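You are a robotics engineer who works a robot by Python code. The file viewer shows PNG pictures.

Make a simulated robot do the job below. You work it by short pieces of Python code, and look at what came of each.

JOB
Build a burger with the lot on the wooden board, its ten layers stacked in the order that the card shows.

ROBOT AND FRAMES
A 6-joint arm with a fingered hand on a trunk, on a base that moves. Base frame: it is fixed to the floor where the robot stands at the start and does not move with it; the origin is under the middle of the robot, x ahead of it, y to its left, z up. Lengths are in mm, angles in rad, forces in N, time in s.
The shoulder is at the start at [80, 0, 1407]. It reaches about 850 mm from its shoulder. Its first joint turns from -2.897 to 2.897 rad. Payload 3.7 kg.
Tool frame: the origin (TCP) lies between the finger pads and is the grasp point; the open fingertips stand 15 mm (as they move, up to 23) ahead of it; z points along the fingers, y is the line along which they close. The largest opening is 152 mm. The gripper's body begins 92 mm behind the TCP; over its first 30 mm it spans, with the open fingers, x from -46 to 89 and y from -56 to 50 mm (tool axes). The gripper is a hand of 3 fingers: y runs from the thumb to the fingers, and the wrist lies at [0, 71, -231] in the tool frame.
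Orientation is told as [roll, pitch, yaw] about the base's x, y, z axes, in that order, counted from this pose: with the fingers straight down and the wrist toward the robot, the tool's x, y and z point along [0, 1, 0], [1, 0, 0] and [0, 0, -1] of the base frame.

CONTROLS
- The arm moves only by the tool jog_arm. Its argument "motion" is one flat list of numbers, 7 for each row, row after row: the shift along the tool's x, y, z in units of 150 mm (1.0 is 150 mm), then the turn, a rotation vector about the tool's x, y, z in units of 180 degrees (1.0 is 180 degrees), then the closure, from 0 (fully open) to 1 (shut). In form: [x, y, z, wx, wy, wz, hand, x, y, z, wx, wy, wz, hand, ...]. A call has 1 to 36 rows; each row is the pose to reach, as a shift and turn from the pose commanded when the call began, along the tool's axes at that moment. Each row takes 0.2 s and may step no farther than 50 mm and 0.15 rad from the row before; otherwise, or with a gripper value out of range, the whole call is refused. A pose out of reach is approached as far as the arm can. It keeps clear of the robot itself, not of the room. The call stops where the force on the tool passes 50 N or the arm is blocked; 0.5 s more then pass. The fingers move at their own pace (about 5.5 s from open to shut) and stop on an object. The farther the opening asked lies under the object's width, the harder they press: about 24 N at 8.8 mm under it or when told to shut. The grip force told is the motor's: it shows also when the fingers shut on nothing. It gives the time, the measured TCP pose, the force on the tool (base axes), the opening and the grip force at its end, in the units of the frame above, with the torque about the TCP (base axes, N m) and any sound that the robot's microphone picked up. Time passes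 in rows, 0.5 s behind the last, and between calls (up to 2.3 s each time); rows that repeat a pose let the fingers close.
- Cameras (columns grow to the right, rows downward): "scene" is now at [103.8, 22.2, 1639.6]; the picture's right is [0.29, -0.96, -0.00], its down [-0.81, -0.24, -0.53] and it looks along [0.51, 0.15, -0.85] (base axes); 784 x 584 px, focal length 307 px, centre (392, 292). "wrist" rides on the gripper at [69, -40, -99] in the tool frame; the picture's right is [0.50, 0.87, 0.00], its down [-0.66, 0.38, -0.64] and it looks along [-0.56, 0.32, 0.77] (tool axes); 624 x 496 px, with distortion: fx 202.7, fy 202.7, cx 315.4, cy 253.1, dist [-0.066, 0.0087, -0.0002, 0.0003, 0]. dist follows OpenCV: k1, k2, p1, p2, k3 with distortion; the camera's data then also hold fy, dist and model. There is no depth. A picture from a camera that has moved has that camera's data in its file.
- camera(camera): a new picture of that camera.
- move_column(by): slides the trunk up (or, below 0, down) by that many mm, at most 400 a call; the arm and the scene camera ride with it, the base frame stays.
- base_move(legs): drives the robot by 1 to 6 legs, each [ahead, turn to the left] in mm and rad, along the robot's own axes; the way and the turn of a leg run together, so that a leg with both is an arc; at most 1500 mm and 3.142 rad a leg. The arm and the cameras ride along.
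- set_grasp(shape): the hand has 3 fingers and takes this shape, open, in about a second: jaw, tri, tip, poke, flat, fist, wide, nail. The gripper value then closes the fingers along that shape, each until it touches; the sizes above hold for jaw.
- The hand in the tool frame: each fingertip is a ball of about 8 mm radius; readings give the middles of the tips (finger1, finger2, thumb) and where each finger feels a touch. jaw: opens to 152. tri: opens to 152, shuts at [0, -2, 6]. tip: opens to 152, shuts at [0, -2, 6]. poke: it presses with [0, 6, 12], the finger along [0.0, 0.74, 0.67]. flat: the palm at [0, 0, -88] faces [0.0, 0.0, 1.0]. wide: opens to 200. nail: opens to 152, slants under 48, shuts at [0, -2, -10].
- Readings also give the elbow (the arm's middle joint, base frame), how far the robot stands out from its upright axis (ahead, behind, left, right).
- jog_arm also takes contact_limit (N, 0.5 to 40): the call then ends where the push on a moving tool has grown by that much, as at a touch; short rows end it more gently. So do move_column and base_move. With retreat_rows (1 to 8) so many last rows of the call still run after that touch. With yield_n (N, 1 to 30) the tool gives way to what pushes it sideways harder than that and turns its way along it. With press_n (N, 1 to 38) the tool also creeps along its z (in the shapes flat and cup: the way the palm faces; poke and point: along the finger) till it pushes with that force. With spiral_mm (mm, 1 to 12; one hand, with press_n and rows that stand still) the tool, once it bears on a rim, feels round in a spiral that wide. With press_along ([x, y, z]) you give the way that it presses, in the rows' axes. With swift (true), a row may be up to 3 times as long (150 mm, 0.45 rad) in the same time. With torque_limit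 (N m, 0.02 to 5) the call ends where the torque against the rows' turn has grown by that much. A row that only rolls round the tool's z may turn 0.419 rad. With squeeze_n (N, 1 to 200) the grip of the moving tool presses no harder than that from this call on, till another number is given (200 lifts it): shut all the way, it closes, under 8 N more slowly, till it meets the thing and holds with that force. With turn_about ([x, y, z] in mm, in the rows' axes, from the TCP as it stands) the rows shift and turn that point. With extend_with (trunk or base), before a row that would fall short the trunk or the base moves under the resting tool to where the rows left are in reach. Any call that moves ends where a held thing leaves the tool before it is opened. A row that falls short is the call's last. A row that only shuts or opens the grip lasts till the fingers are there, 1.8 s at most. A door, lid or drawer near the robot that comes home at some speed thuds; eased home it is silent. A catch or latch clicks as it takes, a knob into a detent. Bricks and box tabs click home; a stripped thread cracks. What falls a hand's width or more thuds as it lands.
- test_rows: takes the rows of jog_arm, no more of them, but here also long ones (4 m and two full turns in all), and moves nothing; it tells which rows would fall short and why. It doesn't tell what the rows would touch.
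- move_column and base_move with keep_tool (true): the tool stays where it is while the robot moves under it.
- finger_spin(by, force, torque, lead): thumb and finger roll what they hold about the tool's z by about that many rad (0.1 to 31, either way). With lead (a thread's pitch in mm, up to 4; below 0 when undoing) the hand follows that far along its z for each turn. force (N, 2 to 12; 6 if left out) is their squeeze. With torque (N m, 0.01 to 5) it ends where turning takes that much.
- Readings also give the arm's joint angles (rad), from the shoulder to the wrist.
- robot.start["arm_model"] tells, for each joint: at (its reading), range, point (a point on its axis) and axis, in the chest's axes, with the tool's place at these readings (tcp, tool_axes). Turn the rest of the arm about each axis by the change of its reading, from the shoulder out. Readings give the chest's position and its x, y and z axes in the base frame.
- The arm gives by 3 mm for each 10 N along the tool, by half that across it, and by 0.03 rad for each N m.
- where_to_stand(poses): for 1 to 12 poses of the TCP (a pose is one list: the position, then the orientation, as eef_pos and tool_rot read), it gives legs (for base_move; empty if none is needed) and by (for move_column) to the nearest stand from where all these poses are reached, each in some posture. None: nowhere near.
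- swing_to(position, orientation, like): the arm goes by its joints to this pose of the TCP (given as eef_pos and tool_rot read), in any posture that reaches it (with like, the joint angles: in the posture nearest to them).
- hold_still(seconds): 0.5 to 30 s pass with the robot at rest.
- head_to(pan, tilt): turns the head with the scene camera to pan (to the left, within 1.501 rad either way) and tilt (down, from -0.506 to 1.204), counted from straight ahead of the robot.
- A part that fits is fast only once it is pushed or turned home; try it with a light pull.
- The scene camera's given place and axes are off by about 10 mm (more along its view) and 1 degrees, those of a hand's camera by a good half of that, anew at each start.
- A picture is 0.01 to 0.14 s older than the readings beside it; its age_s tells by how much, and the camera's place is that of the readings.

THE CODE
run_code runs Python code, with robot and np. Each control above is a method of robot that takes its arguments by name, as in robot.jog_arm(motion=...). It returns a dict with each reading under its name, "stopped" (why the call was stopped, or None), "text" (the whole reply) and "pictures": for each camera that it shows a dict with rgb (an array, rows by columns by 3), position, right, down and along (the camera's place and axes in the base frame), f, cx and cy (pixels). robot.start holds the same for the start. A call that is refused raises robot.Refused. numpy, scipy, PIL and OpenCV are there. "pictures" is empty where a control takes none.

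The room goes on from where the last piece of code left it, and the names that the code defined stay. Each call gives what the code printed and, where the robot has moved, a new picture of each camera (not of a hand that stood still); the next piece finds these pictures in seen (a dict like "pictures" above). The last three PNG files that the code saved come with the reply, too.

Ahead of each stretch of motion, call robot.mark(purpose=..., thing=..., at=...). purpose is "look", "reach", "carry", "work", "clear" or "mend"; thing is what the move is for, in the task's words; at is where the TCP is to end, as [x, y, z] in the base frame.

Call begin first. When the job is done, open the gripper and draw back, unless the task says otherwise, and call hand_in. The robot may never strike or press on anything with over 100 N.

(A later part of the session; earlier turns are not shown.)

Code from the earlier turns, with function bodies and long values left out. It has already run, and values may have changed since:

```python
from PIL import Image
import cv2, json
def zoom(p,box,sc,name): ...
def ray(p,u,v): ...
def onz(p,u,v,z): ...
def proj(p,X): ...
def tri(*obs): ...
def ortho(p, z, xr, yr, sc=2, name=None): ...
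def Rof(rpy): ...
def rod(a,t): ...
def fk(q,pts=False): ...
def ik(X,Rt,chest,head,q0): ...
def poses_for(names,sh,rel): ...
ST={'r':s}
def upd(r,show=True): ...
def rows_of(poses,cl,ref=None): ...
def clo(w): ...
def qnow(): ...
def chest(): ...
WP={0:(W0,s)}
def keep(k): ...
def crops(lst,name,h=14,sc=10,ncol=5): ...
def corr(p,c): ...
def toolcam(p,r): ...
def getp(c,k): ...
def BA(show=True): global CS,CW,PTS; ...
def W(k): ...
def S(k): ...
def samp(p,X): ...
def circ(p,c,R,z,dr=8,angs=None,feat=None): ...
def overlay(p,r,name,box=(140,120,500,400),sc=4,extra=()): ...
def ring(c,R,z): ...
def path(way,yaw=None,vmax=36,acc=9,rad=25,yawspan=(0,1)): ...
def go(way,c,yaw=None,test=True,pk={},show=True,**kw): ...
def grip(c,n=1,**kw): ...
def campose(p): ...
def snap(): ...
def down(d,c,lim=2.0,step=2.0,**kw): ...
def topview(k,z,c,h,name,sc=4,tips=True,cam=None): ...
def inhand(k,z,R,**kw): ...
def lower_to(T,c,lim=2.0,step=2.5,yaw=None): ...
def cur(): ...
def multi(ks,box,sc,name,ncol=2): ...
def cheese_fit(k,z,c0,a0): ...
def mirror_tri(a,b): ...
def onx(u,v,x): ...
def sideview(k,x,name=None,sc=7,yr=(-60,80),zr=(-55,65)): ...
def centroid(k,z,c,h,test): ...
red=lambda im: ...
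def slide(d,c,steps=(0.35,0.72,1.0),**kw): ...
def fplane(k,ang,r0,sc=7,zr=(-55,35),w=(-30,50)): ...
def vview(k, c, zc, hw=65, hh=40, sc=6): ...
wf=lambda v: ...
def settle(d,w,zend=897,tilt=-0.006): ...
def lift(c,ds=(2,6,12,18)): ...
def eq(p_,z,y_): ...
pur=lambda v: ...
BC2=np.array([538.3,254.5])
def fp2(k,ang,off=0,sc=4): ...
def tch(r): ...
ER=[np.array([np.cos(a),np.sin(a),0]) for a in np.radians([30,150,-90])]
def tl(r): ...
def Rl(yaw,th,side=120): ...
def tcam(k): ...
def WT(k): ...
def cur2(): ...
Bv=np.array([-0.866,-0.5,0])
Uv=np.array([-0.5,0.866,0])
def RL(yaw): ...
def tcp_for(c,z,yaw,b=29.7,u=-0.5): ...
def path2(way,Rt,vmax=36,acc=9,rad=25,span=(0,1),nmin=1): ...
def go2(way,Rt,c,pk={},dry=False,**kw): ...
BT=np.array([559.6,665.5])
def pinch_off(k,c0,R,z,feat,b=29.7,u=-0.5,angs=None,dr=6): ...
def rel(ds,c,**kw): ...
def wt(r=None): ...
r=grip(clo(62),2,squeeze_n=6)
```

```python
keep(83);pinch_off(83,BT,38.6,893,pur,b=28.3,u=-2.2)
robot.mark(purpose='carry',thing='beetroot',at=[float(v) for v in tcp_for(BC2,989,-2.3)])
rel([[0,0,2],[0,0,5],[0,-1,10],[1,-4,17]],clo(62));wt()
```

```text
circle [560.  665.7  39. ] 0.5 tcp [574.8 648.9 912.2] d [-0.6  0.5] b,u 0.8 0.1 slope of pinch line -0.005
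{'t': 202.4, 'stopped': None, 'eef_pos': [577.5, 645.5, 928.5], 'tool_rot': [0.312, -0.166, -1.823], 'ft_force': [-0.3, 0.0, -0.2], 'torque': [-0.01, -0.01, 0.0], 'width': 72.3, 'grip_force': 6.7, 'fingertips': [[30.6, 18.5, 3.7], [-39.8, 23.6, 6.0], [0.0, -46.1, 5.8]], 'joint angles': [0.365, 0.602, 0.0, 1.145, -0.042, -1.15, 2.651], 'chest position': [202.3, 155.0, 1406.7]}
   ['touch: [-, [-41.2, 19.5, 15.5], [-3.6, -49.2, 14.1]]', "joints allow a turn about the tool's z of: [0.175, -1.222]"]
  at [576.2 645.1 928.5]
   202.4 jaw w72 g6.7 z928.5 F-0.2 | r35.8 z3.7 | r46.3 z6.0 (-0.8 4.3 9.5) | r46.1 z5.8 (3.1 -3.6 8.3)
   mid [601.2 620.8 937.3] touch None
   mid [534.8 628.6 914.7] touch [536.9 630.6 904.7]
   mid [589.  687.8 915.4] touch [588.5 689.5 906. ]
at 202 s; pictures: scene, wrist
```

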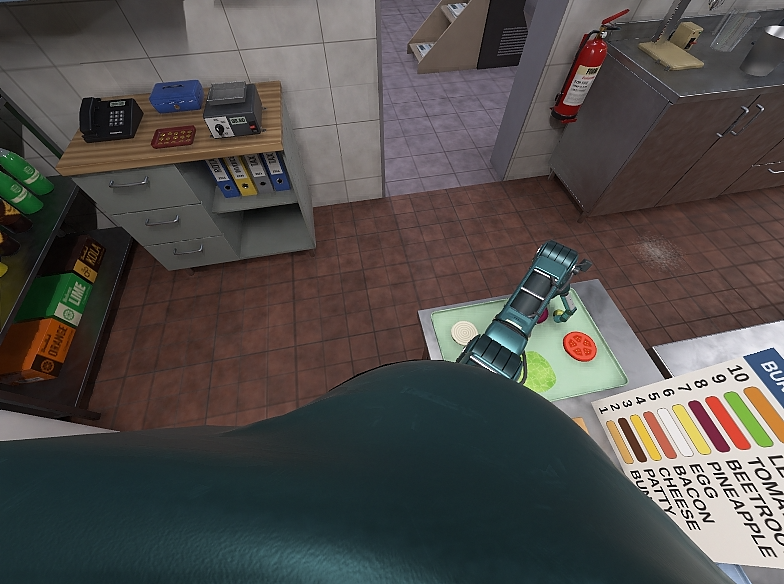

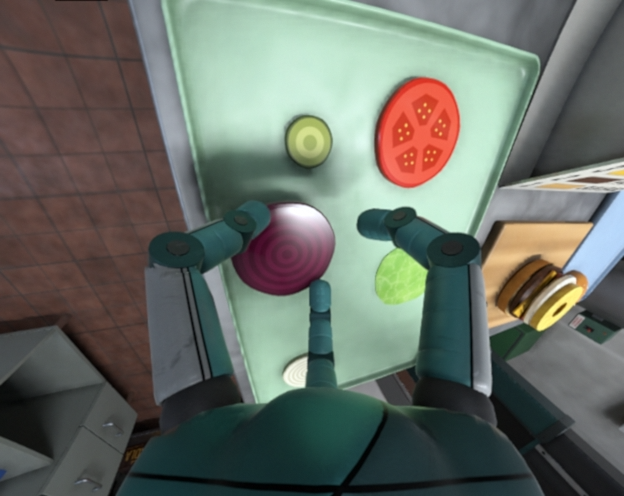

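```python
keep(84);X,R=campose(WP[84][0]);pinch_off(84,BT+[1,-4],38.6,893+X[2]-912.4,pur,b=28.3,u=-2.2)
YB=-2.3
T=tcp_for(BC2,1005,YB,b=29.1,u=-2.1);print(T)
go2([[578,610,975],[560,380,1016],T+[2,25,7],T],RL(YB),clo(62),pk=dict(vmax=36,acc=8,rad=60));wt()
```

```text
circle [560.8 662.1  39.2] 0.52 tcp [575.4 644.8 928.4] d [-0.4  1.1] b,u 1.0 -0.5 slope of pinch line -0.007
[ 543.24345578  232.76424515 1005.        ]
{'t': 206.0, 'stopped': None, 'eef_pos': [543.4, 234.8, 1007.4], 'tool_rot': [0.313, -0.178, -2.331], 'ft_force': [0.1, -0.4, -1.2], 'torque': [-0.01, -0.01, 0.0], 'width': 72.0, 'grip_force': 6.0, 'fingertips': [[30.6, 18.5, 3.7], [-39.8, 23.6, 6.0], [0.0, -46.1, 5.8]], 'joint angles': [1.211, 0.04, 0.0, 2.354, 0.147, -1.82, 2.386], 'chest position': [202.3, 155.0, 1406.7]}
   ['touch: [-, [-42.5, 18.5, 15.6], [-4.0, -48.5, 13.6]]', "joints allow a turn about the tool's z of: [0.698, -0.349]"]
  at [ 543.9  234.9 1007.7]
   mid [ 553.9  201.6 1016.7] touch None
   mid [499.6 240.6 994.2] touch [502.1 242.7 983.5]
   mid [575.8 265.8 994. ] touch [575.3 267.4 985.1]
at 206 s; pictures: scene, wrist
```

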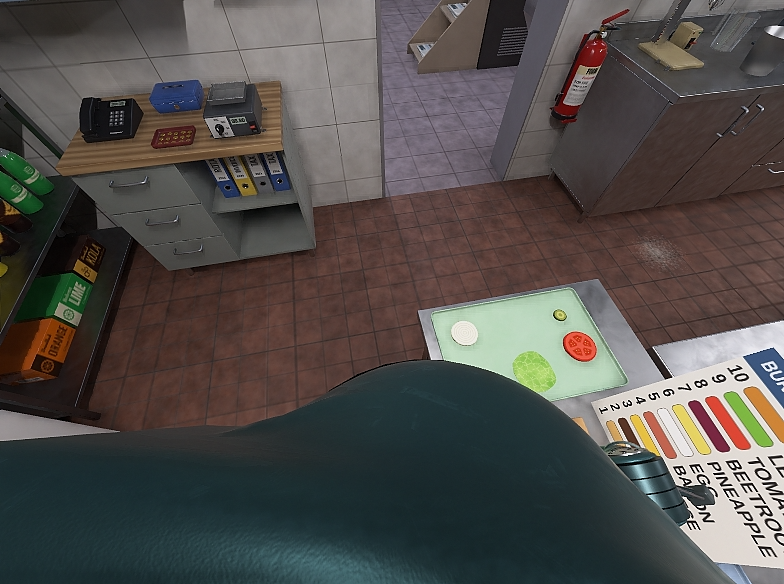

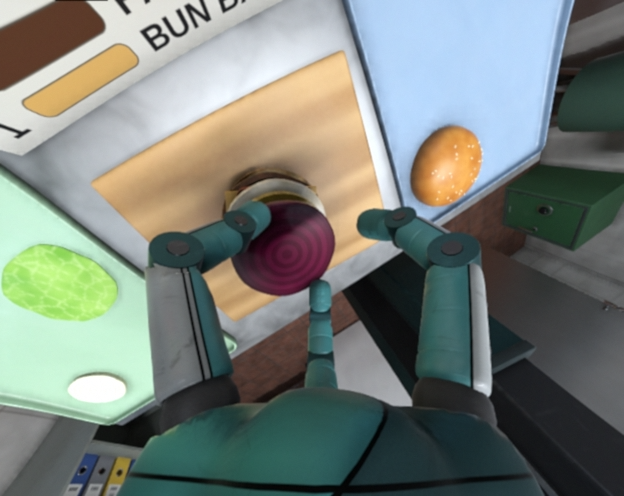

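```python
keep(85);X,R=campose(WP[85][0]);pinch_off(85,BC2,38.6,893+X[2]-912.4,pur,b=28.3,u=-2.2)
ims=[topview(85,z,BC2,70,None,4,cam=WT(85),tips=False) for z in (893+X[2]-912.4,961,925)]
for im,r_ in zip(ims,(39,41,49)): cv2.circle(im,(280,280),r_*4,(0,255,255),1)
Image.fromarray(np.hstack(ims)).save('c.png')
```

```text
circle [539.2 257.2  38.9] 0.69 tcp [ 544.2  235.  1007.8] d [-0.5  1.4] b,u 1.5 0.0 slope of pinch line 0.004
at 206 s; pictures: c.png
```

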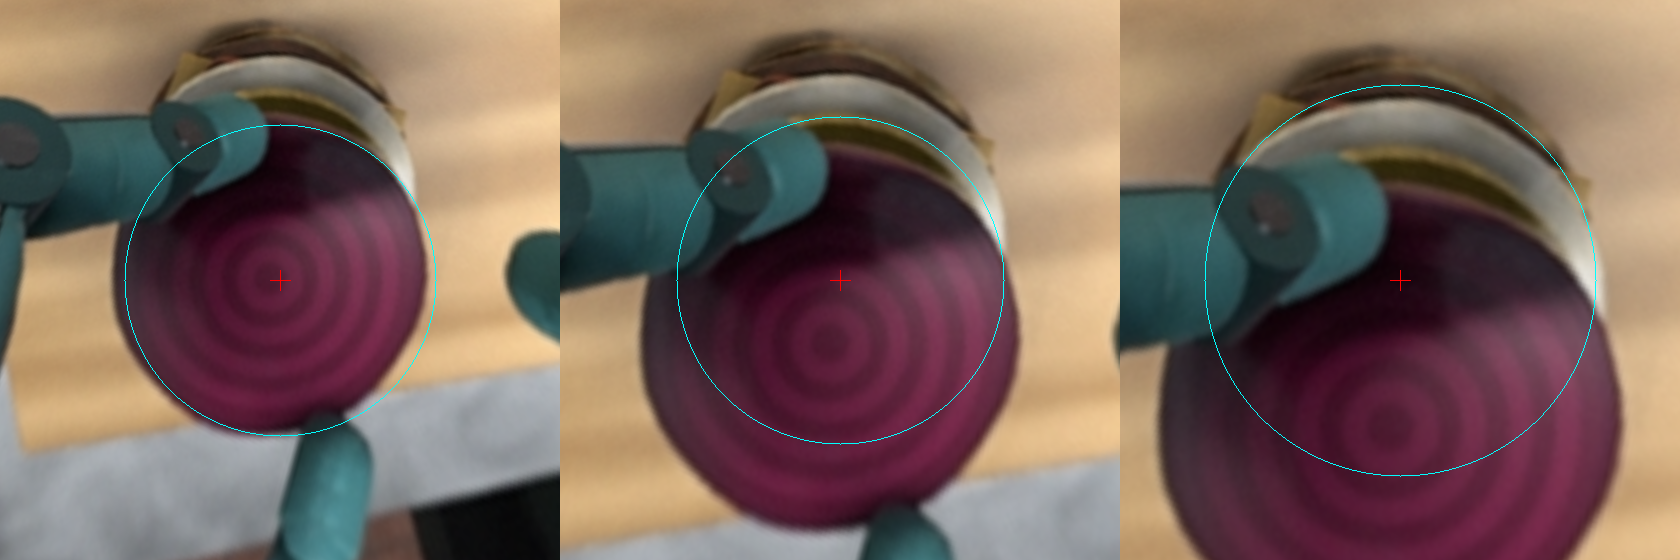

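```python
rel([[-1.2*min(1,i/2),-2.5*min(1,i/2),-z] for i,z in enumerate((4.5,9,13,15.5,17.5,19.3,21,22.7,24.4),1)],clo(62),contact_limit=1.5);wt()
```

```text
{'t': 208.4, 'stopped': "stopped in row 9: the force on the tool changed by as much as was asked; the commanded pose now lies on the row's line, as far along as the tool got", 'eef_pos': [542.8, 230.7, 985.7], 'tool_rot': [0.307, -0.174, -2.333], 'ft_force': [0.3, -1.1, 0.0], 'torque': [0.05, 0.0, 0.03], 'width': 72.0, 'grip_force': 5.5, 'fingertips': [[30.6, 18.5, 3.7], [-39.8, 23.6, 6.0], [0.0, -46.1, 5.8]], 'joint angles': [1.232, -0.009, 0.0, 2.314, 0.162, -1.733, 2.363], 'chest position': [201.0, 156.6, 1406.5]}
   ['touch: [-, [-42.6, 19.5, 15.2], [-4.0, -48.8, 13.6]]', "joints allow a turn about the tool's z of: [0.524, -0.349]", "stopped in row 9: the force on the tool changed by as much as was asked; the commanded pose now lies on the row's line, as far along as the tool got"]
  at [542.3 231.1 986. ]
   208.4 jaw w72 g5.5 z985.7 F0.0 | r35.8 z3.7 | r46.3 z6.0 (0.4 5.0 9.2) | r46.1 z5.8 (2.7 -4.0 7.8)
   mid [552.3 197.7 994.8] touch None
   mid [498.  237.  972.7] touch [499.7 238.7 962.5]
   mid [574.2 262.1 972.5] touch [574.  263.9 963.5]
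at 208 s; pictures: scene, wrist
```

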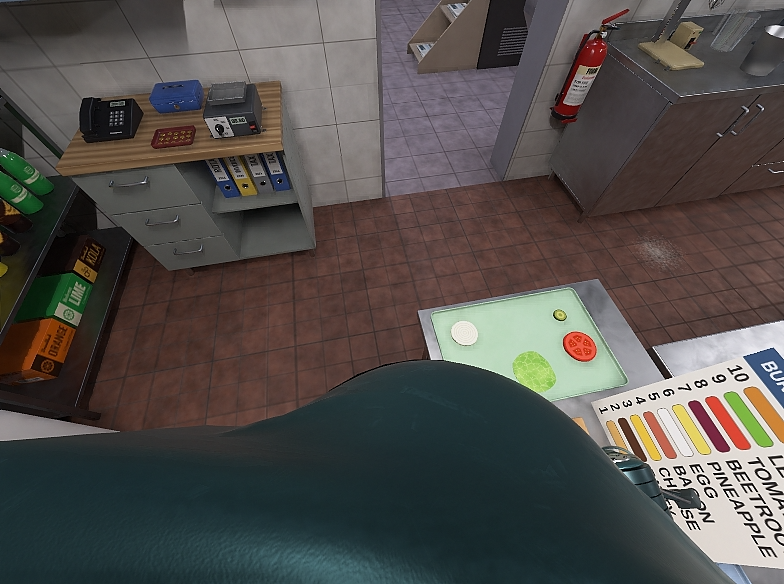

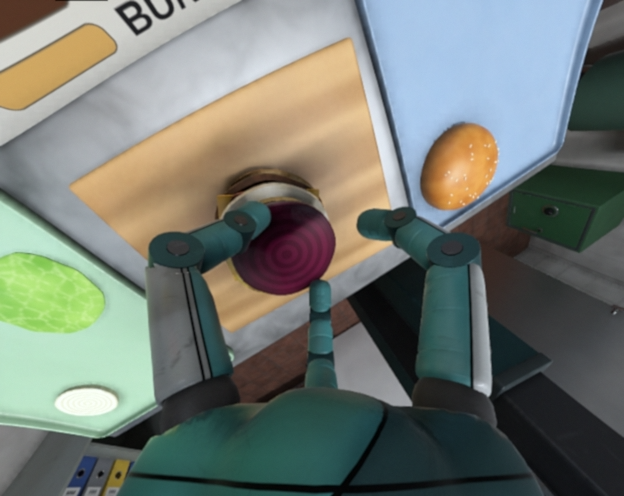

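```python
keep(86)
robot.mark(purpose='clear',thing='beetroot',at=[542,231,992])
rel([[0,0,0],[0,0,0.3],[0,0,1],[0,0,6]],clo(89));wt()
```

```text
{'t': 210.2, 'stopped': None, 'eef_pos': [541.7, 230.9, 992.0], 'tool_rot': [0.307, -0.174, -2.333], 'ft_force': [-0.5, 0.4, -0.5], 'torque': [-0.04, 0.04, -0.02], 'width': 88.8, 'grip_force': 0.0, 'fingertips': [[44.5, 25.5, 6.2], [-45.6, 26.0, 6.1], [-0.1, -53.1, 4.8]], 'joint angles': [1.229, 0.003, 0.0, 2.328, 0.161, -1.759, 2.368], 'chest position': [200.7, 156.5, 1406.5]}
   ["joints allow a turn about the tool's z of: [0.524, -0.349]"]
  at [542.4 230.5 992.1]
   210.2 jaw w89 g0.0 z992.0 F-0.5 | r51.3 z6.2 | r52.5 z6.1 | r53.1 z4.8
   mid [ 558.   182.7 1003.9] touch None
   mid [492.2 238.2 977.3] touch None
   mid [578.9 266.8 978.4] touch None
at 210 s; pictures: scene, wrist
```

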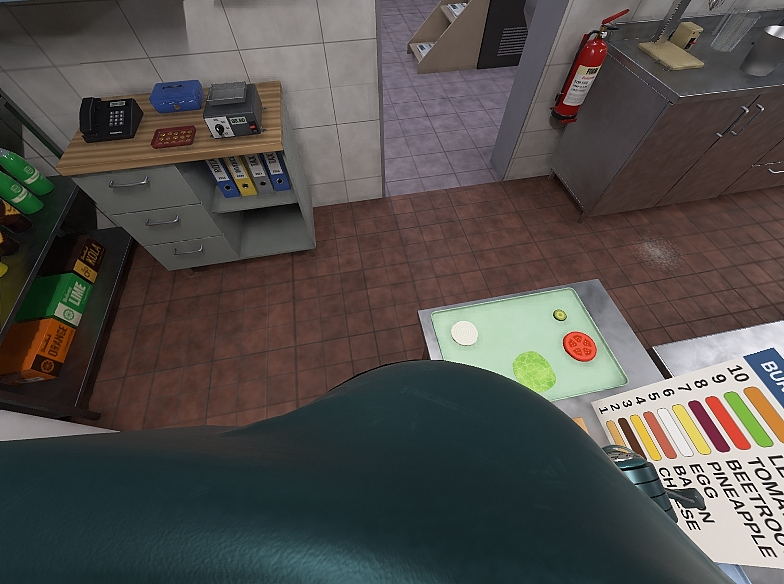

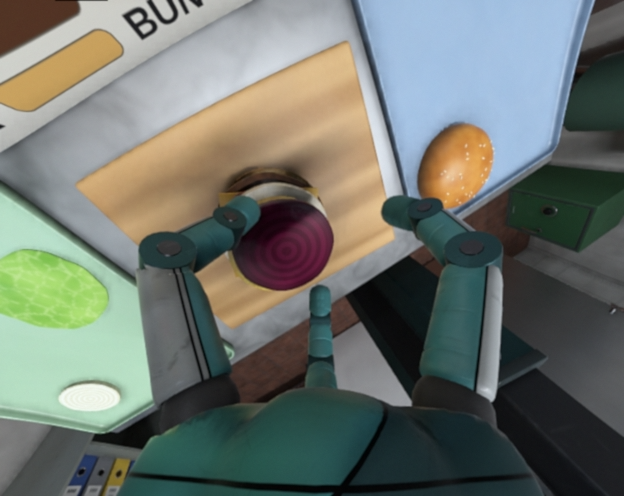

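```python
keep(87);print(circ(WT(87),BC2,38.6,966.3,feat=pur,dr=6))
red=lambda v:(v[:,0]-v[:,1])/(v.sum(1)+1)*300
for k in (76,81,82,83,84):
    print(k,[circ(WT(k),(668,571),40.5,z,feat=red,dr=5) for z in (893,)], circ(WT(k),(668,571),40.5,893,dr=5,feat=lambda v:v[:,0]))
Image.fromarray(np.vstack([np.hstack([vview(k,np.array([668.,571]),884,hh=35) for k in ks]) for ks in ((77,78),(79,82))])).save('a.png')
topview(82,893,(668,571),90,'c.png',5,cam=WT(82))
for yw in (-1.8,-1.9,-2.0,-2.1):
    T=tcp_for((668,571),922,yw,b=31);print(yw,T.round(0),[(T+RL(yw)@(52*e+[0,0,6])).round(0) for e in ER],'wrist',(T+RL(yw)@[0,71,-231]).round(0),'cam',(T+RL(yw)@[73,-45,-106]).round(0))
    go2([[545,240,1015],[610,430,1005],T+[-8,-15,35],T],RL(yw),clo(89),pk=dict(rad=50),dry=True)
```

```text
(array([536.7, 251.4,  38.8]), 0.53)
76 [(array([671.3, 570.1,  42. ]), 0.25)] (array([668.6, 569.4,  38.5]), 0.4)
81 [(array([667.6, 570.9,  40.5]), 0.56)] (array([667.9, 570.7,  38.8]), 0.38)
82 [(array([667.8, 571.5,  40.5]), 0.71)] (array([668. , 571.2,  38.7]), 0.38)
83 [(array([666.5, 572.8,  40. ]), 0.54)] (array([666.8, 572.6,  38.3]), 0.39)
84 [(array([667. , 571.5,  40. ]), 0.47)] (array([667.2, 571.6,  38.4]), 0.28)
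-1.8 [685. 554. 922.] [array([722., 519., 934.]), array([638., 537., 907.]), array([700., 602., 907.])] wrist [ 610.  541. 1151.] cam [ 738.  608. 1036.]
14 every row is in reach
fingertips at the last pose, as now bent (base frame): [[721.0, 521.0, 932.0], [636.0, 538.0, 906.0], [699.0, 605.0, 905.0]]
-1.9 [683. 553. 922.] [array([717., 514., 934.]), array([635., 540., 907.]), array([703., 599., 907.])] wrist [ 607.  547. 1151.] cam [ 741.  601. 1036.]
14 every row is in reach
fingertips at the last pose, as now bent (base frame): [[716.0, 516.0, 933.0], [633.0, 541.0, 906.0], [702.0, 601.0, 905.0]]
-2.0 [681. 551. 922.] [array([711., 510., 934.]), array([632., 543., 907.]), array([705., 595., 907.])] wrist [ 605.  553. 1151.] cam [ 744.  593. 1036.]
14 every row is in reach
fingertips at the last pose, as now bent (base frame): [[710.0, 511.0, 933.0], [630.0, 545.0, 906.0], [704.0, 598.0, 905.0]]
-2.1 [679. 550. 922.] [array([705., 506., 934.]), array([629., 547., 907.]), array([707., 592., 907.])] wrist [ 603.  559. 1151.] cam [ 746.  586. 1036.]
14 every row is in reach
fingertips at the last pose, as now bent (base frame): [[703.0, 507.0, 933.0], [627.0, 549.0, 906.0], [707.0, 594.0, 905.0]]
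at 210 s; pictures: scene, wrist, a.png, c.png
```

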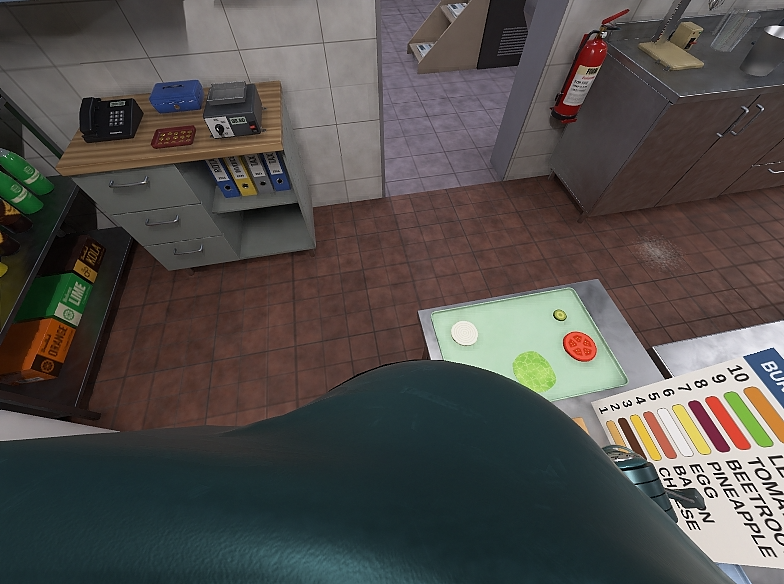

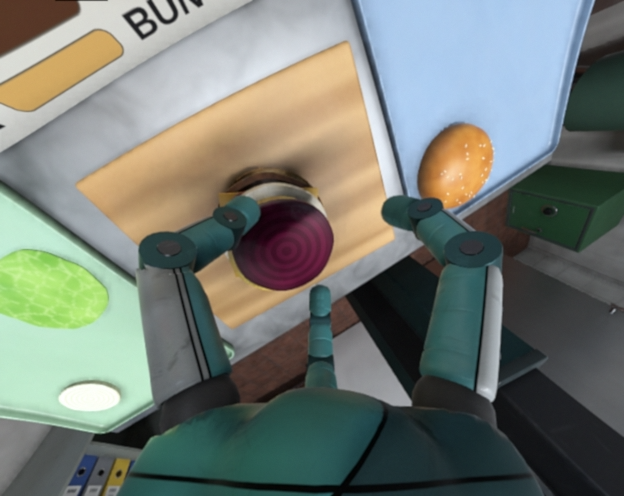

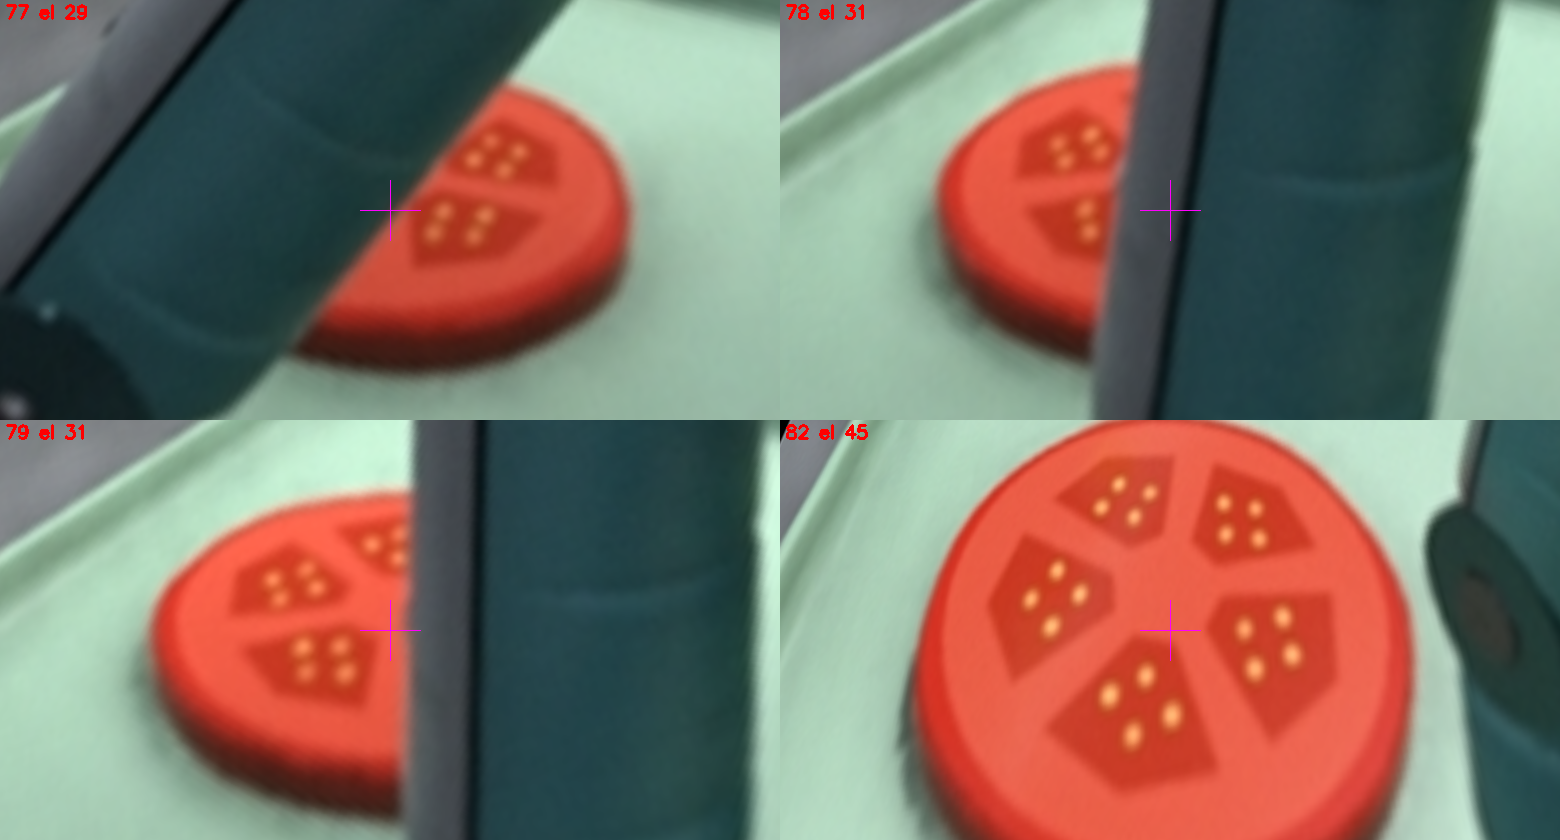

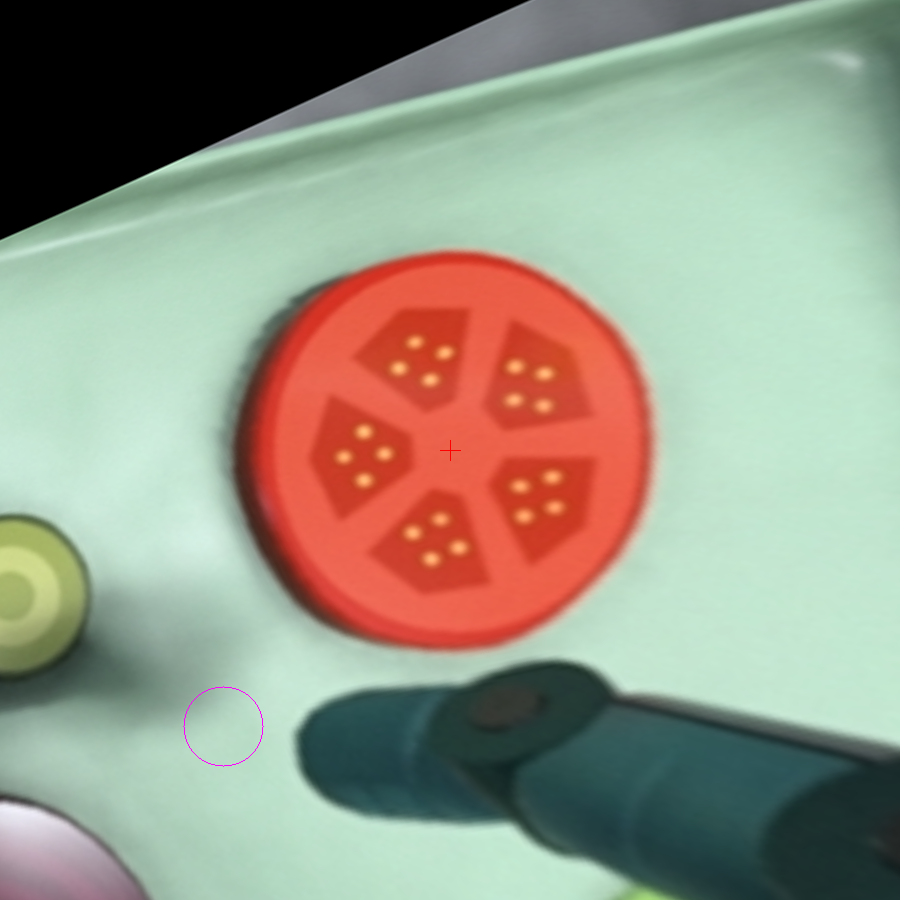

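```python
TM=np.array([668.,570.3]);YW=-1.9
T=tcp_for(TM,924,YW,b=30.3)
robot.mark(purpose='reach',thing='tomato',at=[float(T[0]),float(T[1]),913])
go2([[545,238,1016],[598,440,1003],T+[-10,-14,35],T],RL(YW),clo(86),pk=dict(rad=50,vmax=42,acc=10));keep(88)
d=pinch_off(88,TM,40,893.5,red,b=30.3)
topview(88,893.5,TM,70,'c.png',6,cam=WT(88));
```

```text
{'t': 213.3, 'stopped': None, 'eef_pos': [682.0, 552.3, 923.0], 'tool_rot': [0.299, -0.181, -1.926], 'ft_force': [0.4, 0.0, -0.5], 'torque': [-0.02, 0.01, -0.02], 'width': 85.3, 'grip_force': 0.1, 'fingertips': [[44.7, 24.9, 6.0], [-43.5, 25.1, 6.2], [0.2, -50.4, 6.3]], 'joint angles': [0.642, 0.653, 0.0, 1.035, 0.066, -1.107, 2.464], 'chest position': [200.9, 156.7, 1406.5]}
   ["joints allow a turn about the tool's z of: [0.349, -0.873]"]
  at [681.8 552.  923.7]
Traceback (most recent call last):
  File "code116", line 5, in <module>
    d=pinch_off(88,TM,40,893.5,red,b=30.3)
  File "code107", line 3, in pinch_off
    X,Rt=campose(WP[k][0]);c,e=circ(WT(k),c0,R,z,feat=feat,dr=dr,angs=angs)
                               ~~~~^^^^^^^^^^^^^^^^^^^^^^^^^^^^^^^^^^^^^^^^
  File "code18", line 30, in circ
    o=least_squares(lambda x:np.linalg.norm(pts-x[:2],axis=1)-x[2],np.r_[c,R],loss='cauchy',f_scale=0.8)
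  File "code18", line 30, in <lambda>
    o=least_squares(lambda x:np.linalg.norm(pts-x[:2],axis=1)-x[2],np.r_[c,R],loss='cauchy',f_scale=0.8)
                                            ~~~^~~~~~
ValueError: operands could not be broadcast together with shapes (0,) (2,)
at 213 s; pictures: scene, wrist
```

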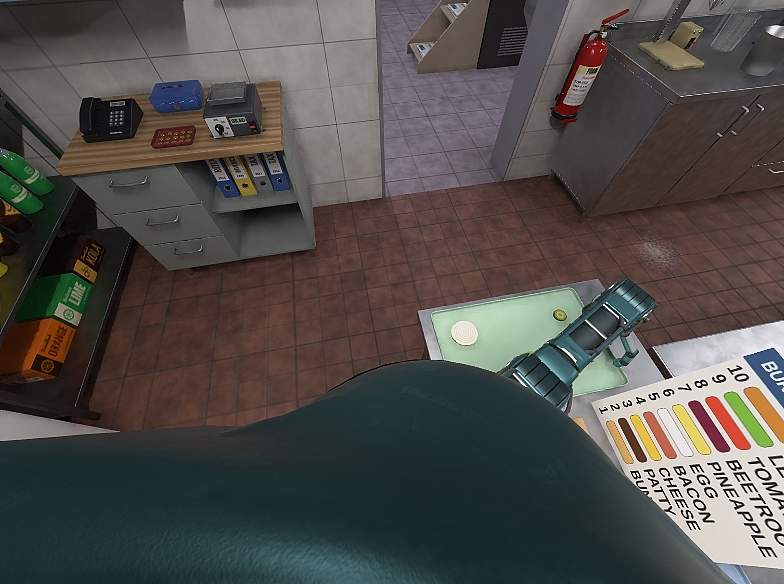

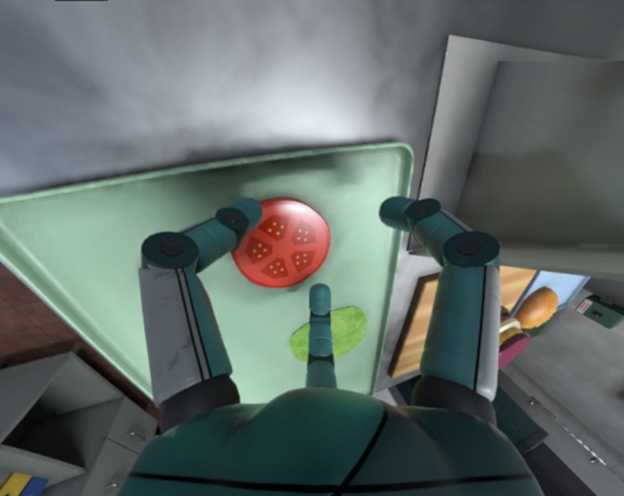

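```python
keep(88)
d=pinch_off(88,TM,40,893.5,red,b=30.3,angs=np.arange(110,380,3))
topview(88,893.5,TM,70,'c.png',6,cam=WT(88));multi([88],(440,270,600,400),6,'a.png',1)
```

```text
circle [667.1 570.6  40.1] 0.25 tcp [681.6 551.7 924.2] d [0.6 1. ] b,u 0.4 -1.2 slope of pinch line 0.009
at 213 s; pictures: c.png, a.png
```

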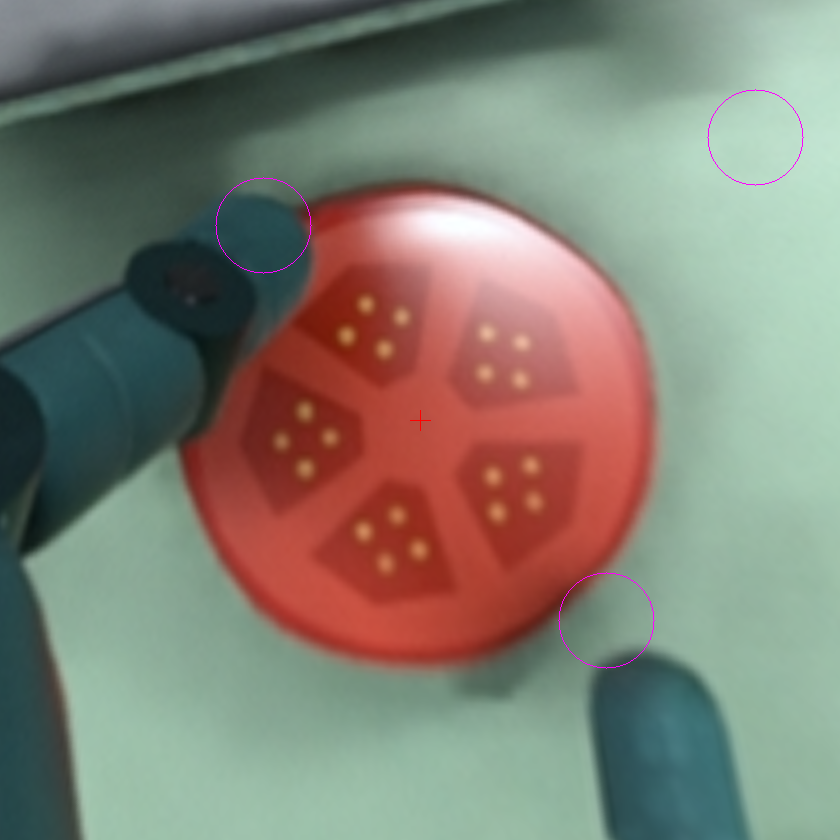

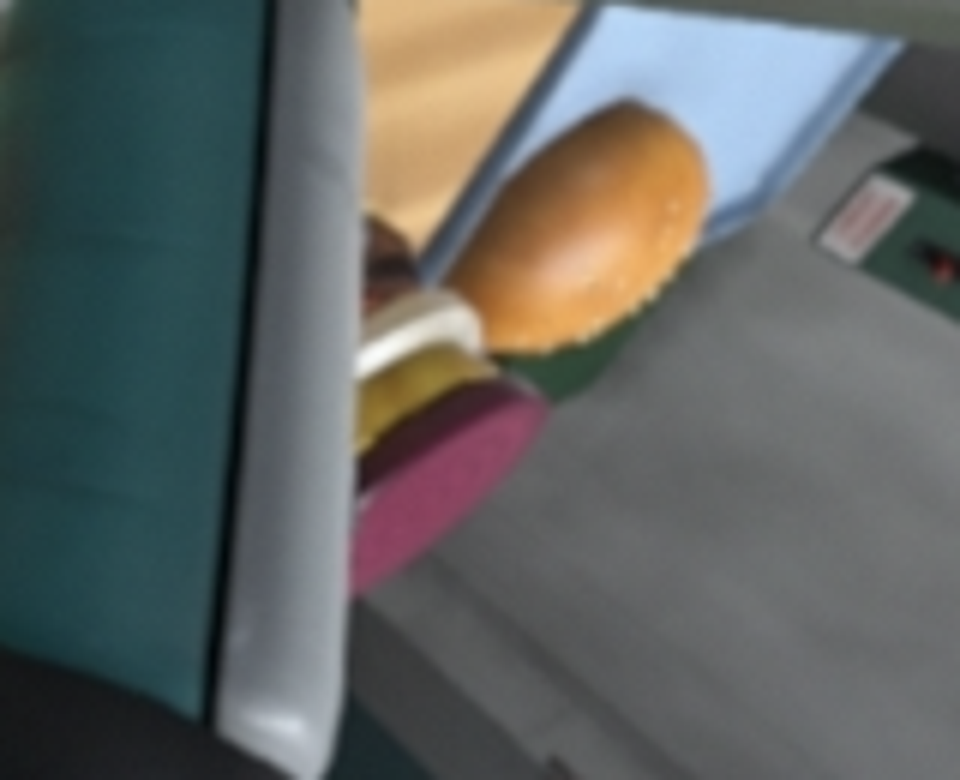

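```python
r=rel([[0.6,0.9,-z] for z in (4,8,10.5,12,13.3,14.6,15.8)],clo(86),contact_limit=1.5);wt()
t=tch(r)
if r['stopped'] and t and t[1] and t[2] and 909.5<cur2()[0][2]<915:
    r=grip(clo(65),2,squeeze_n=6);print(tl(r));print(cur2()[0]);wt()
```

```text
{'t': 214.9, 'stopped': "stopped in row 6: the force on the tool changed by as much as was asked; the commanded pose now lies on the row's line, as far along as the tool got", 'eef_pos': [683.2, 554.3, 910.2], 'tool_rot': [0.299, -0.178, -1.927], 'ft_force': [0.6, 0.8, 1.6], 'torque': [0.07, -0.04, -0.01], 'width': 86.5, 'grip_force': 0.0, 'fingertips': [[44.7, 24.9, 6.0], [-43.4, 25.4, 6.1], [-0.4, -52.9, 7.0]], 'joint angles': [0.641, 0.656, 0.0, 0.983, 0.07, -1.056, 2.463], 'chest position': [200.7, 156.5, 1406.5]}
   ['touch: [-, -, [-4.6, -47.8, 11.1]]', "joints allow a turn about the tool's z of: [0.349, -0.873]", "stopped in row 6: the force on the tool changed by as much as was asked; the commanded pose now lies on the row's line, as far along as the tool got"]
  at [683.  553.4 911.1]
   214.9 jaw w86 g0.0 z910.2 F1.6 | r51.2 z6.0 | r50.3 z6.1 | r52.9 z7.0 (-5.1 -4.2 4.1)
   mid [716.6 516.1 922.8] touch None
   mid [635.9 540.8 897.2] touch None
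   mid [702.3 600.5 895.1] touch [697.6 595.9 890.9]
at 215 s; pictures: scene, wrist
```

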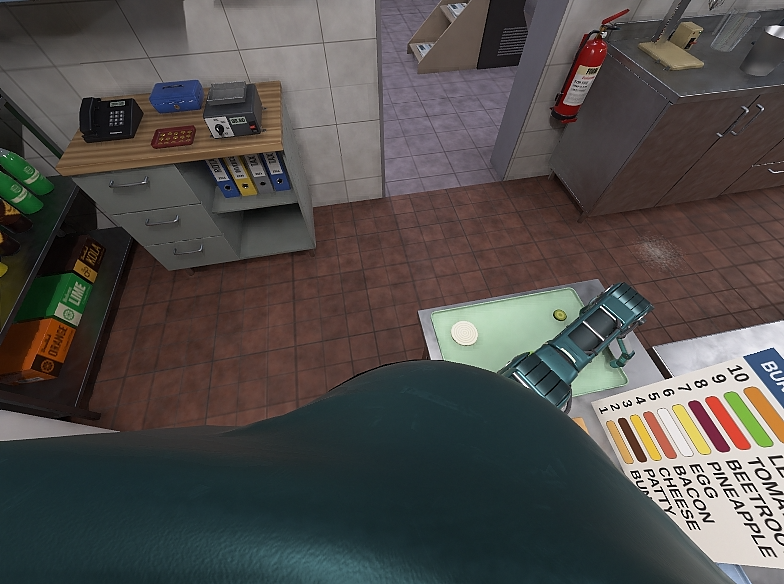

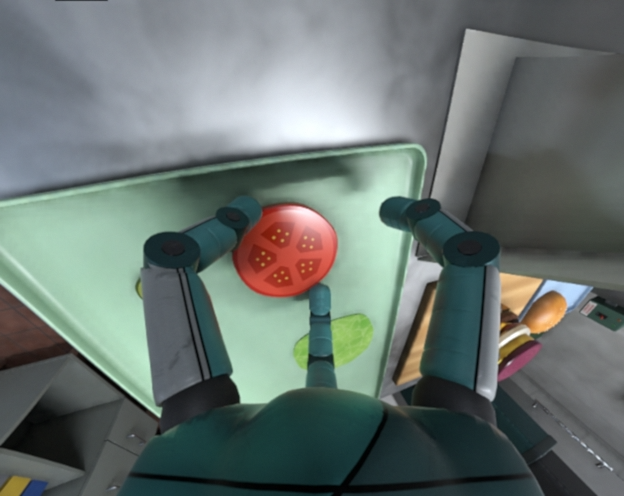

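```python
keep(89);pinch_off(89,TM,40,893.5,red,b=30.3,angs=np.arange(110,380,3))
rel([[0,0,0.6],[0,0,1.0],[0,0,1.0],[0,0,1.0]],clo(65),squeeze_n=6);wt()
```

```text
circle [668.1 570.2  39.9] 0.25 tcp [682.8 552.8 911.7] d [ 0.4 -0.5] b,u -0.6 0.1 slope of pinch line 0.007
{'t': 216.1, 'stopped': None, 'eef_pos': [683.0, 554.9, 913.1], 'tool_rot': [0.299, -0.176, -1.927], 'ft_force': [0.0, 0.7, 0.2], 'torque': [0.04, 0.0, -0.01], 'width': 72.2, 'grip_force': 5.4, 'fingertips': [[31.1, 17.9, 4.4], [-40.1, 22.5, 5.7], [-0.5, -45.9, 5.7]], 'joint angles': [0.641, 0.654, 0.0, 0.993, 0.068, -1.065, 2.463], 'chest position': [200.6, 156.5, 1406.5]}
   ['mean force: [-0.24, 0.46, 0.77]', 'touch: [-, [-42.9, 19.6, 14.9], [-4.3, -48.9, 13.7]]', "joints allow a turn about the tool's z of: [0.349, -0.873]"]
  at [683.2 553.8 912.9]
   216.1 jaw w72 g5.4 z913.1 F0.2 | r35.9 z4.4 | r46.0 z5.7 (1.0 3.9 9.2) | r45.9 z5.7 (3.0 -3.8 8.0)
   mid [706.4 527.3 921. ] touch None
   mid [640.1 543.  899.8] touch [640.5 544.1 889.9]
   mid [699.7 594.8 899.4] touch [699.  596.6 890.3]
at 216 s; pictures: scene, wrist
```

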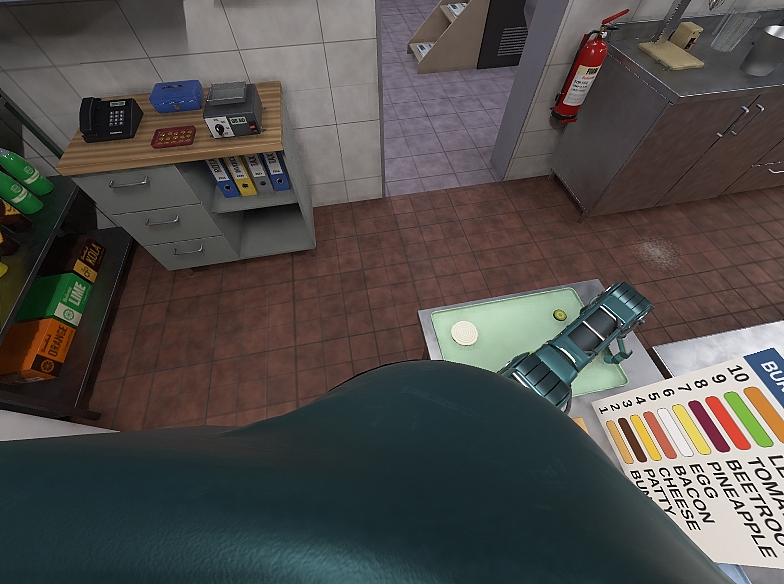

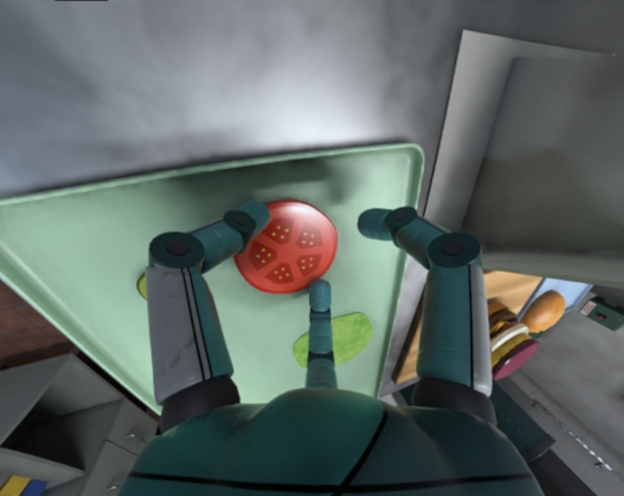

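```python
keep(90);pinch_off(90,TM,40,893,red,b=28.3,u=-2.2,angs=np.arange(110,380,3))
robot.mark(purpose='carry',thing='tomato',at=[float(v) for v in tcp_for(BC2,994,YB)])
rel([[0,0,1.5],[0,0,5],[0,-1,10],[-2,-3,17]],clo(65));wt()
WP[91]=(snap(),ST['r']);X,R=campose(WP[91][0]);pinch_off(91,TM+[-2,-3],40,893+X[2]-912.9,red,b=28.3,u=-2.2,angs=np.arange(110,380,3))
```

```text
circle [670.8 570.2  39.8] 0.26 tcp [683.3 553.1 912.8] d [ 0.1 -0.5] b,u -0.4 0.3 slope of pinch line 0.005
{'t': 217.3, 'stopped': None, 'eef_pos': [680.7, 551.6, 928.8], 'tool_rot': [0.299, -0.178, -1.927], 'ft_force': [0.2, -0.2, -0.6], 'torque': [-0.01, 0.0, 0.01], 'width': 71.5, 'grip_force': 6.2, 'fingertips': [[31.1, 17.9, 4.4], [-40.1, 22.5, 5.7], [-0.5, -45.9, 5.7]], 'joint angles': [0.641, 0.639, 0.0, 1.084, 0.066, -1.14, 2.468], 'chest position': [200.7, 156.4, 1406.5]}
   ['touch: [-, [-42.7, 18.6, 15.8], [-4.9, -49.2, 13.7]]', "joints allow a turn about the tool's z of: [0.349, -1.047]"]
  at [679.6 550.5 929.3]
   217.3 jaw w72 g6.2 z928.8 F-0.6 | r35.9 z4.4 | r46.0 z5.7 (0.3 4.7 10.1) | r45.9 z5.7 (3.3 -4.4 8.0)
   mid [702.9 524.  937.3] touch None
   mid [636.5 539.6 916.3] touch [637.7 541.3 905.3]
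   mid [696.1 591.5 915.6] touch [695.  593.7 906.3]
circle [666.4 568.   40.4] 0.28 tcp [678.9 549.7 929.6] d [0.1 0.7] b,u 0.5 -0.6 slope of pinch line 0.008
at 217 s; pictures: scene, wrist
```

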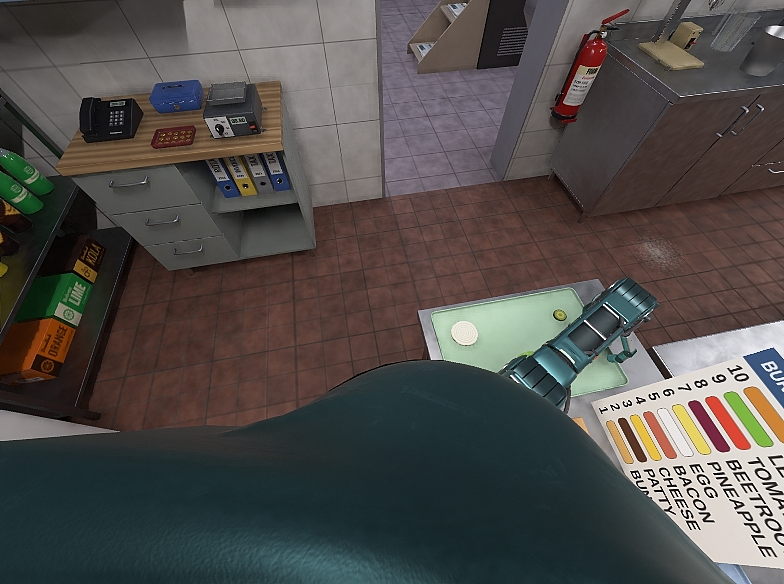

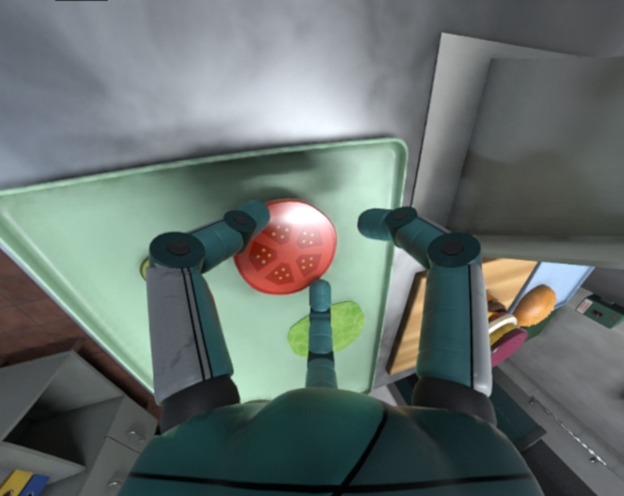

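```python
BC3=np.array([538.,253.5])
T=tcp_for(BC3,1007,YB,b=28.8,u=-2.4);print(T)
go2([[655,530,972],[580,410,1021],T+[4,25,9],T],RL(YB),clo(65),pk=dict(vmax=36,acc=8,rad=60));wt()
WP[92]=(snap(),ST['r']);X,R=campose(WP[92][0]);pinch_off(92,BC3,40,893+X[2]-912.9,red,b=28.3,u=-2.2,angs=np.arange(90,330,3))
```

```text
[ 542.57039537  231.93813048 1007.        ]
{'t': 220.8, 'stopped': None, 'eef_pos': [542.8, 233.8, 1006.1], 'tool_rot': [0.313, -0.174, -2.322], 'ft_force': [0.2, 0.2, -0.2], 'torque': [-0.02, 0.02, 0.01], 'width': 71.5, 'grip_force': 5.9, 'fingertips': [[31.1, 17.9, 4.4], [-40.1, 22.5, 5.7], [-0.5, -45.9, 5.7]], 'joint angles': [1.222, 0.035, 0.0, 2.361, 0.161, -1.819, 2.374], 'chest position': [200.8, 156.6, 1406.5]}
   ['touch: [-, [-43.2, 18.8, 14.8], [-3.9, -49.0, 14.8]]', "joints allow a turn about the tool's z of: [0.698, -0.349]"]
  at [ 542.8  232.7 1006.5]
   mid [ 554.   199.3 1014.9] touch None
   mid [499.  239.1 992.9] touch [500.2 240.6 982.8]
   mid [574.  264.1 993. ] touch [574.6 265.4 982.9]
circle [538.3 253.4  39.8] 0.5 tcp [ 542.8  231.9 1006.7] d [0.1 0.6] b,u 0.5 -0.3 slope of pinch line -0.001
at 221 s; pictures: scene, wrist
```

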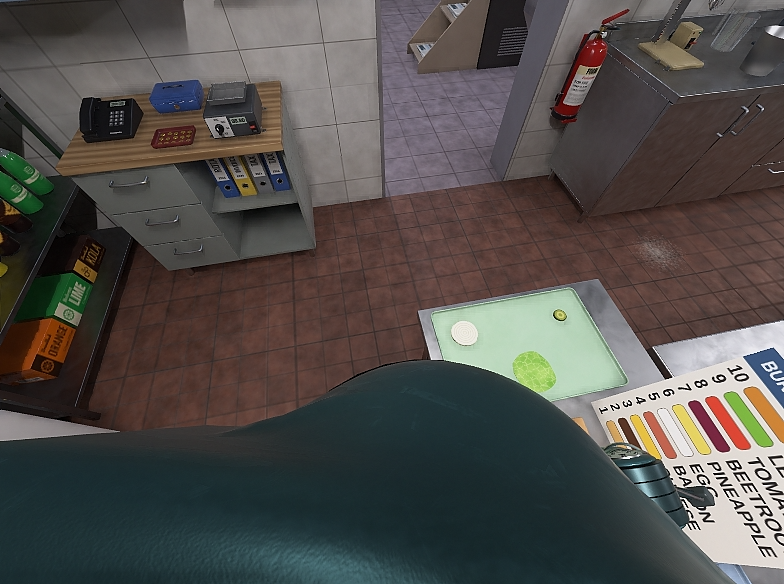

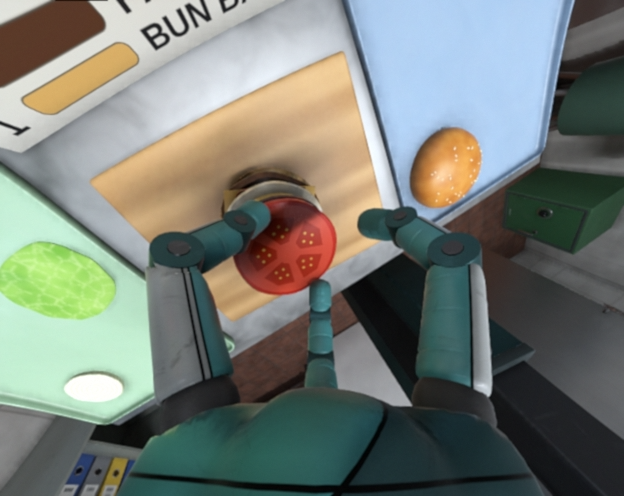

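```python
r=rel([[0,0.5,-z] for z in (4,7.5,10,11.8,13.5,15.2)],clo(65),contact_limit=1.5);wt()
if r['stopped'] and cur2()[0][2]<996.5:
    robot.mark(purpose='clear',thing='tomato',at=[542,232,1000])
    rel([[0,0,0],[0,0,0.3],[0,0,1],[0,0,6]],clo(90));wt()
```

```text
{'t': 222.6, 'stopped': "stopped in row 6: the force on the tool changed by as much as was asked; the commanded pose now lies on the row's line, as far along as the tool got", 'eef_pos': [543.6, 232.9, 993.6], 'tool_rot': [0.311, -0.174, -2.322], 'ft_force': [0.0, -0.2, 0.4], 'torque': [-0.01, 0.03, -0.01], 'width': 71.5, 'grip_force': 6.2, 'fingertips': [[31.1, 17.9, 4.4], [-40.1, 22.5, 5.7], [-0.5, -45.9, 5.7]], 'joint angles': [1.225, 0.005, 0.0, 2.332, 0.161, -1.763, 2.363], 'chest position': [200.7, 156.6, 1406.5]}
   ['touch: [-, [-43.1, 19.0, 14.6], [-3.7, -49.0, 13.9]]', "joints allow a turn about the tool's z of: [0.524, -0.349]", "stopped in row 6: the force on the tool changed by as much as was asked; the commanded pose now lies on the row's line, as far along as the tool got"]
  at [542.4 232.6 994.1]
   222.6 jaw w72 g6.2 z993.6 F0.4 | r35.9 z4.4 | r46.0 z5.7 (0.8 4.5 8.9) | r45.9 z5.7 (3.1 -3.2 8.2)
   mid [ 553.6  199.3 1002.4] touch None
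   mid [498.6 239.1 980.6] touch [499.7 240.5 970.7]
   mid [573.5 264.1 980.6] touch [574.2 265.6 971.4]
{'t': 224.4, 'stopped': None, 'eef_pos': [543.5, 235.1, 1000.0], 'tool_rot': [0.313, -0.174, -2.322], 'ft_force': [0.2, 0.3, -0.1], 'torque': [0.01, -0.01, 0.0], 'width': 90.1, 'grip_force': 0.0, 'fingertips': [[45.7, 27.0, 6.5], [-45.5, 27.1, 6.5], [0.2, -54.5, 6.3]], 'joint angles': [1.22, 0.019, 0.0, 2.349, 0.159, -1.789, 2.37], 'chest position': [200.7, 156.5, 1406.5]}
   ["joints allow a turn about the tool's z of: [0.698, -0.349]"]
  at [ 542.7  234.  1000.4]
   224.4 jaw w90 g0.0 z1000.0 F-0.1 | r53.1 z6.5 | r53.0 z6.5 | r54.5 z6.3
   mid [ 558.7  184.5 1012.7] touch None
   mid [491.9 240.2 985.2] touch None
   mid [580.3 271.  985.1] touch None
at 224 s; pictures: scene, wrist
```

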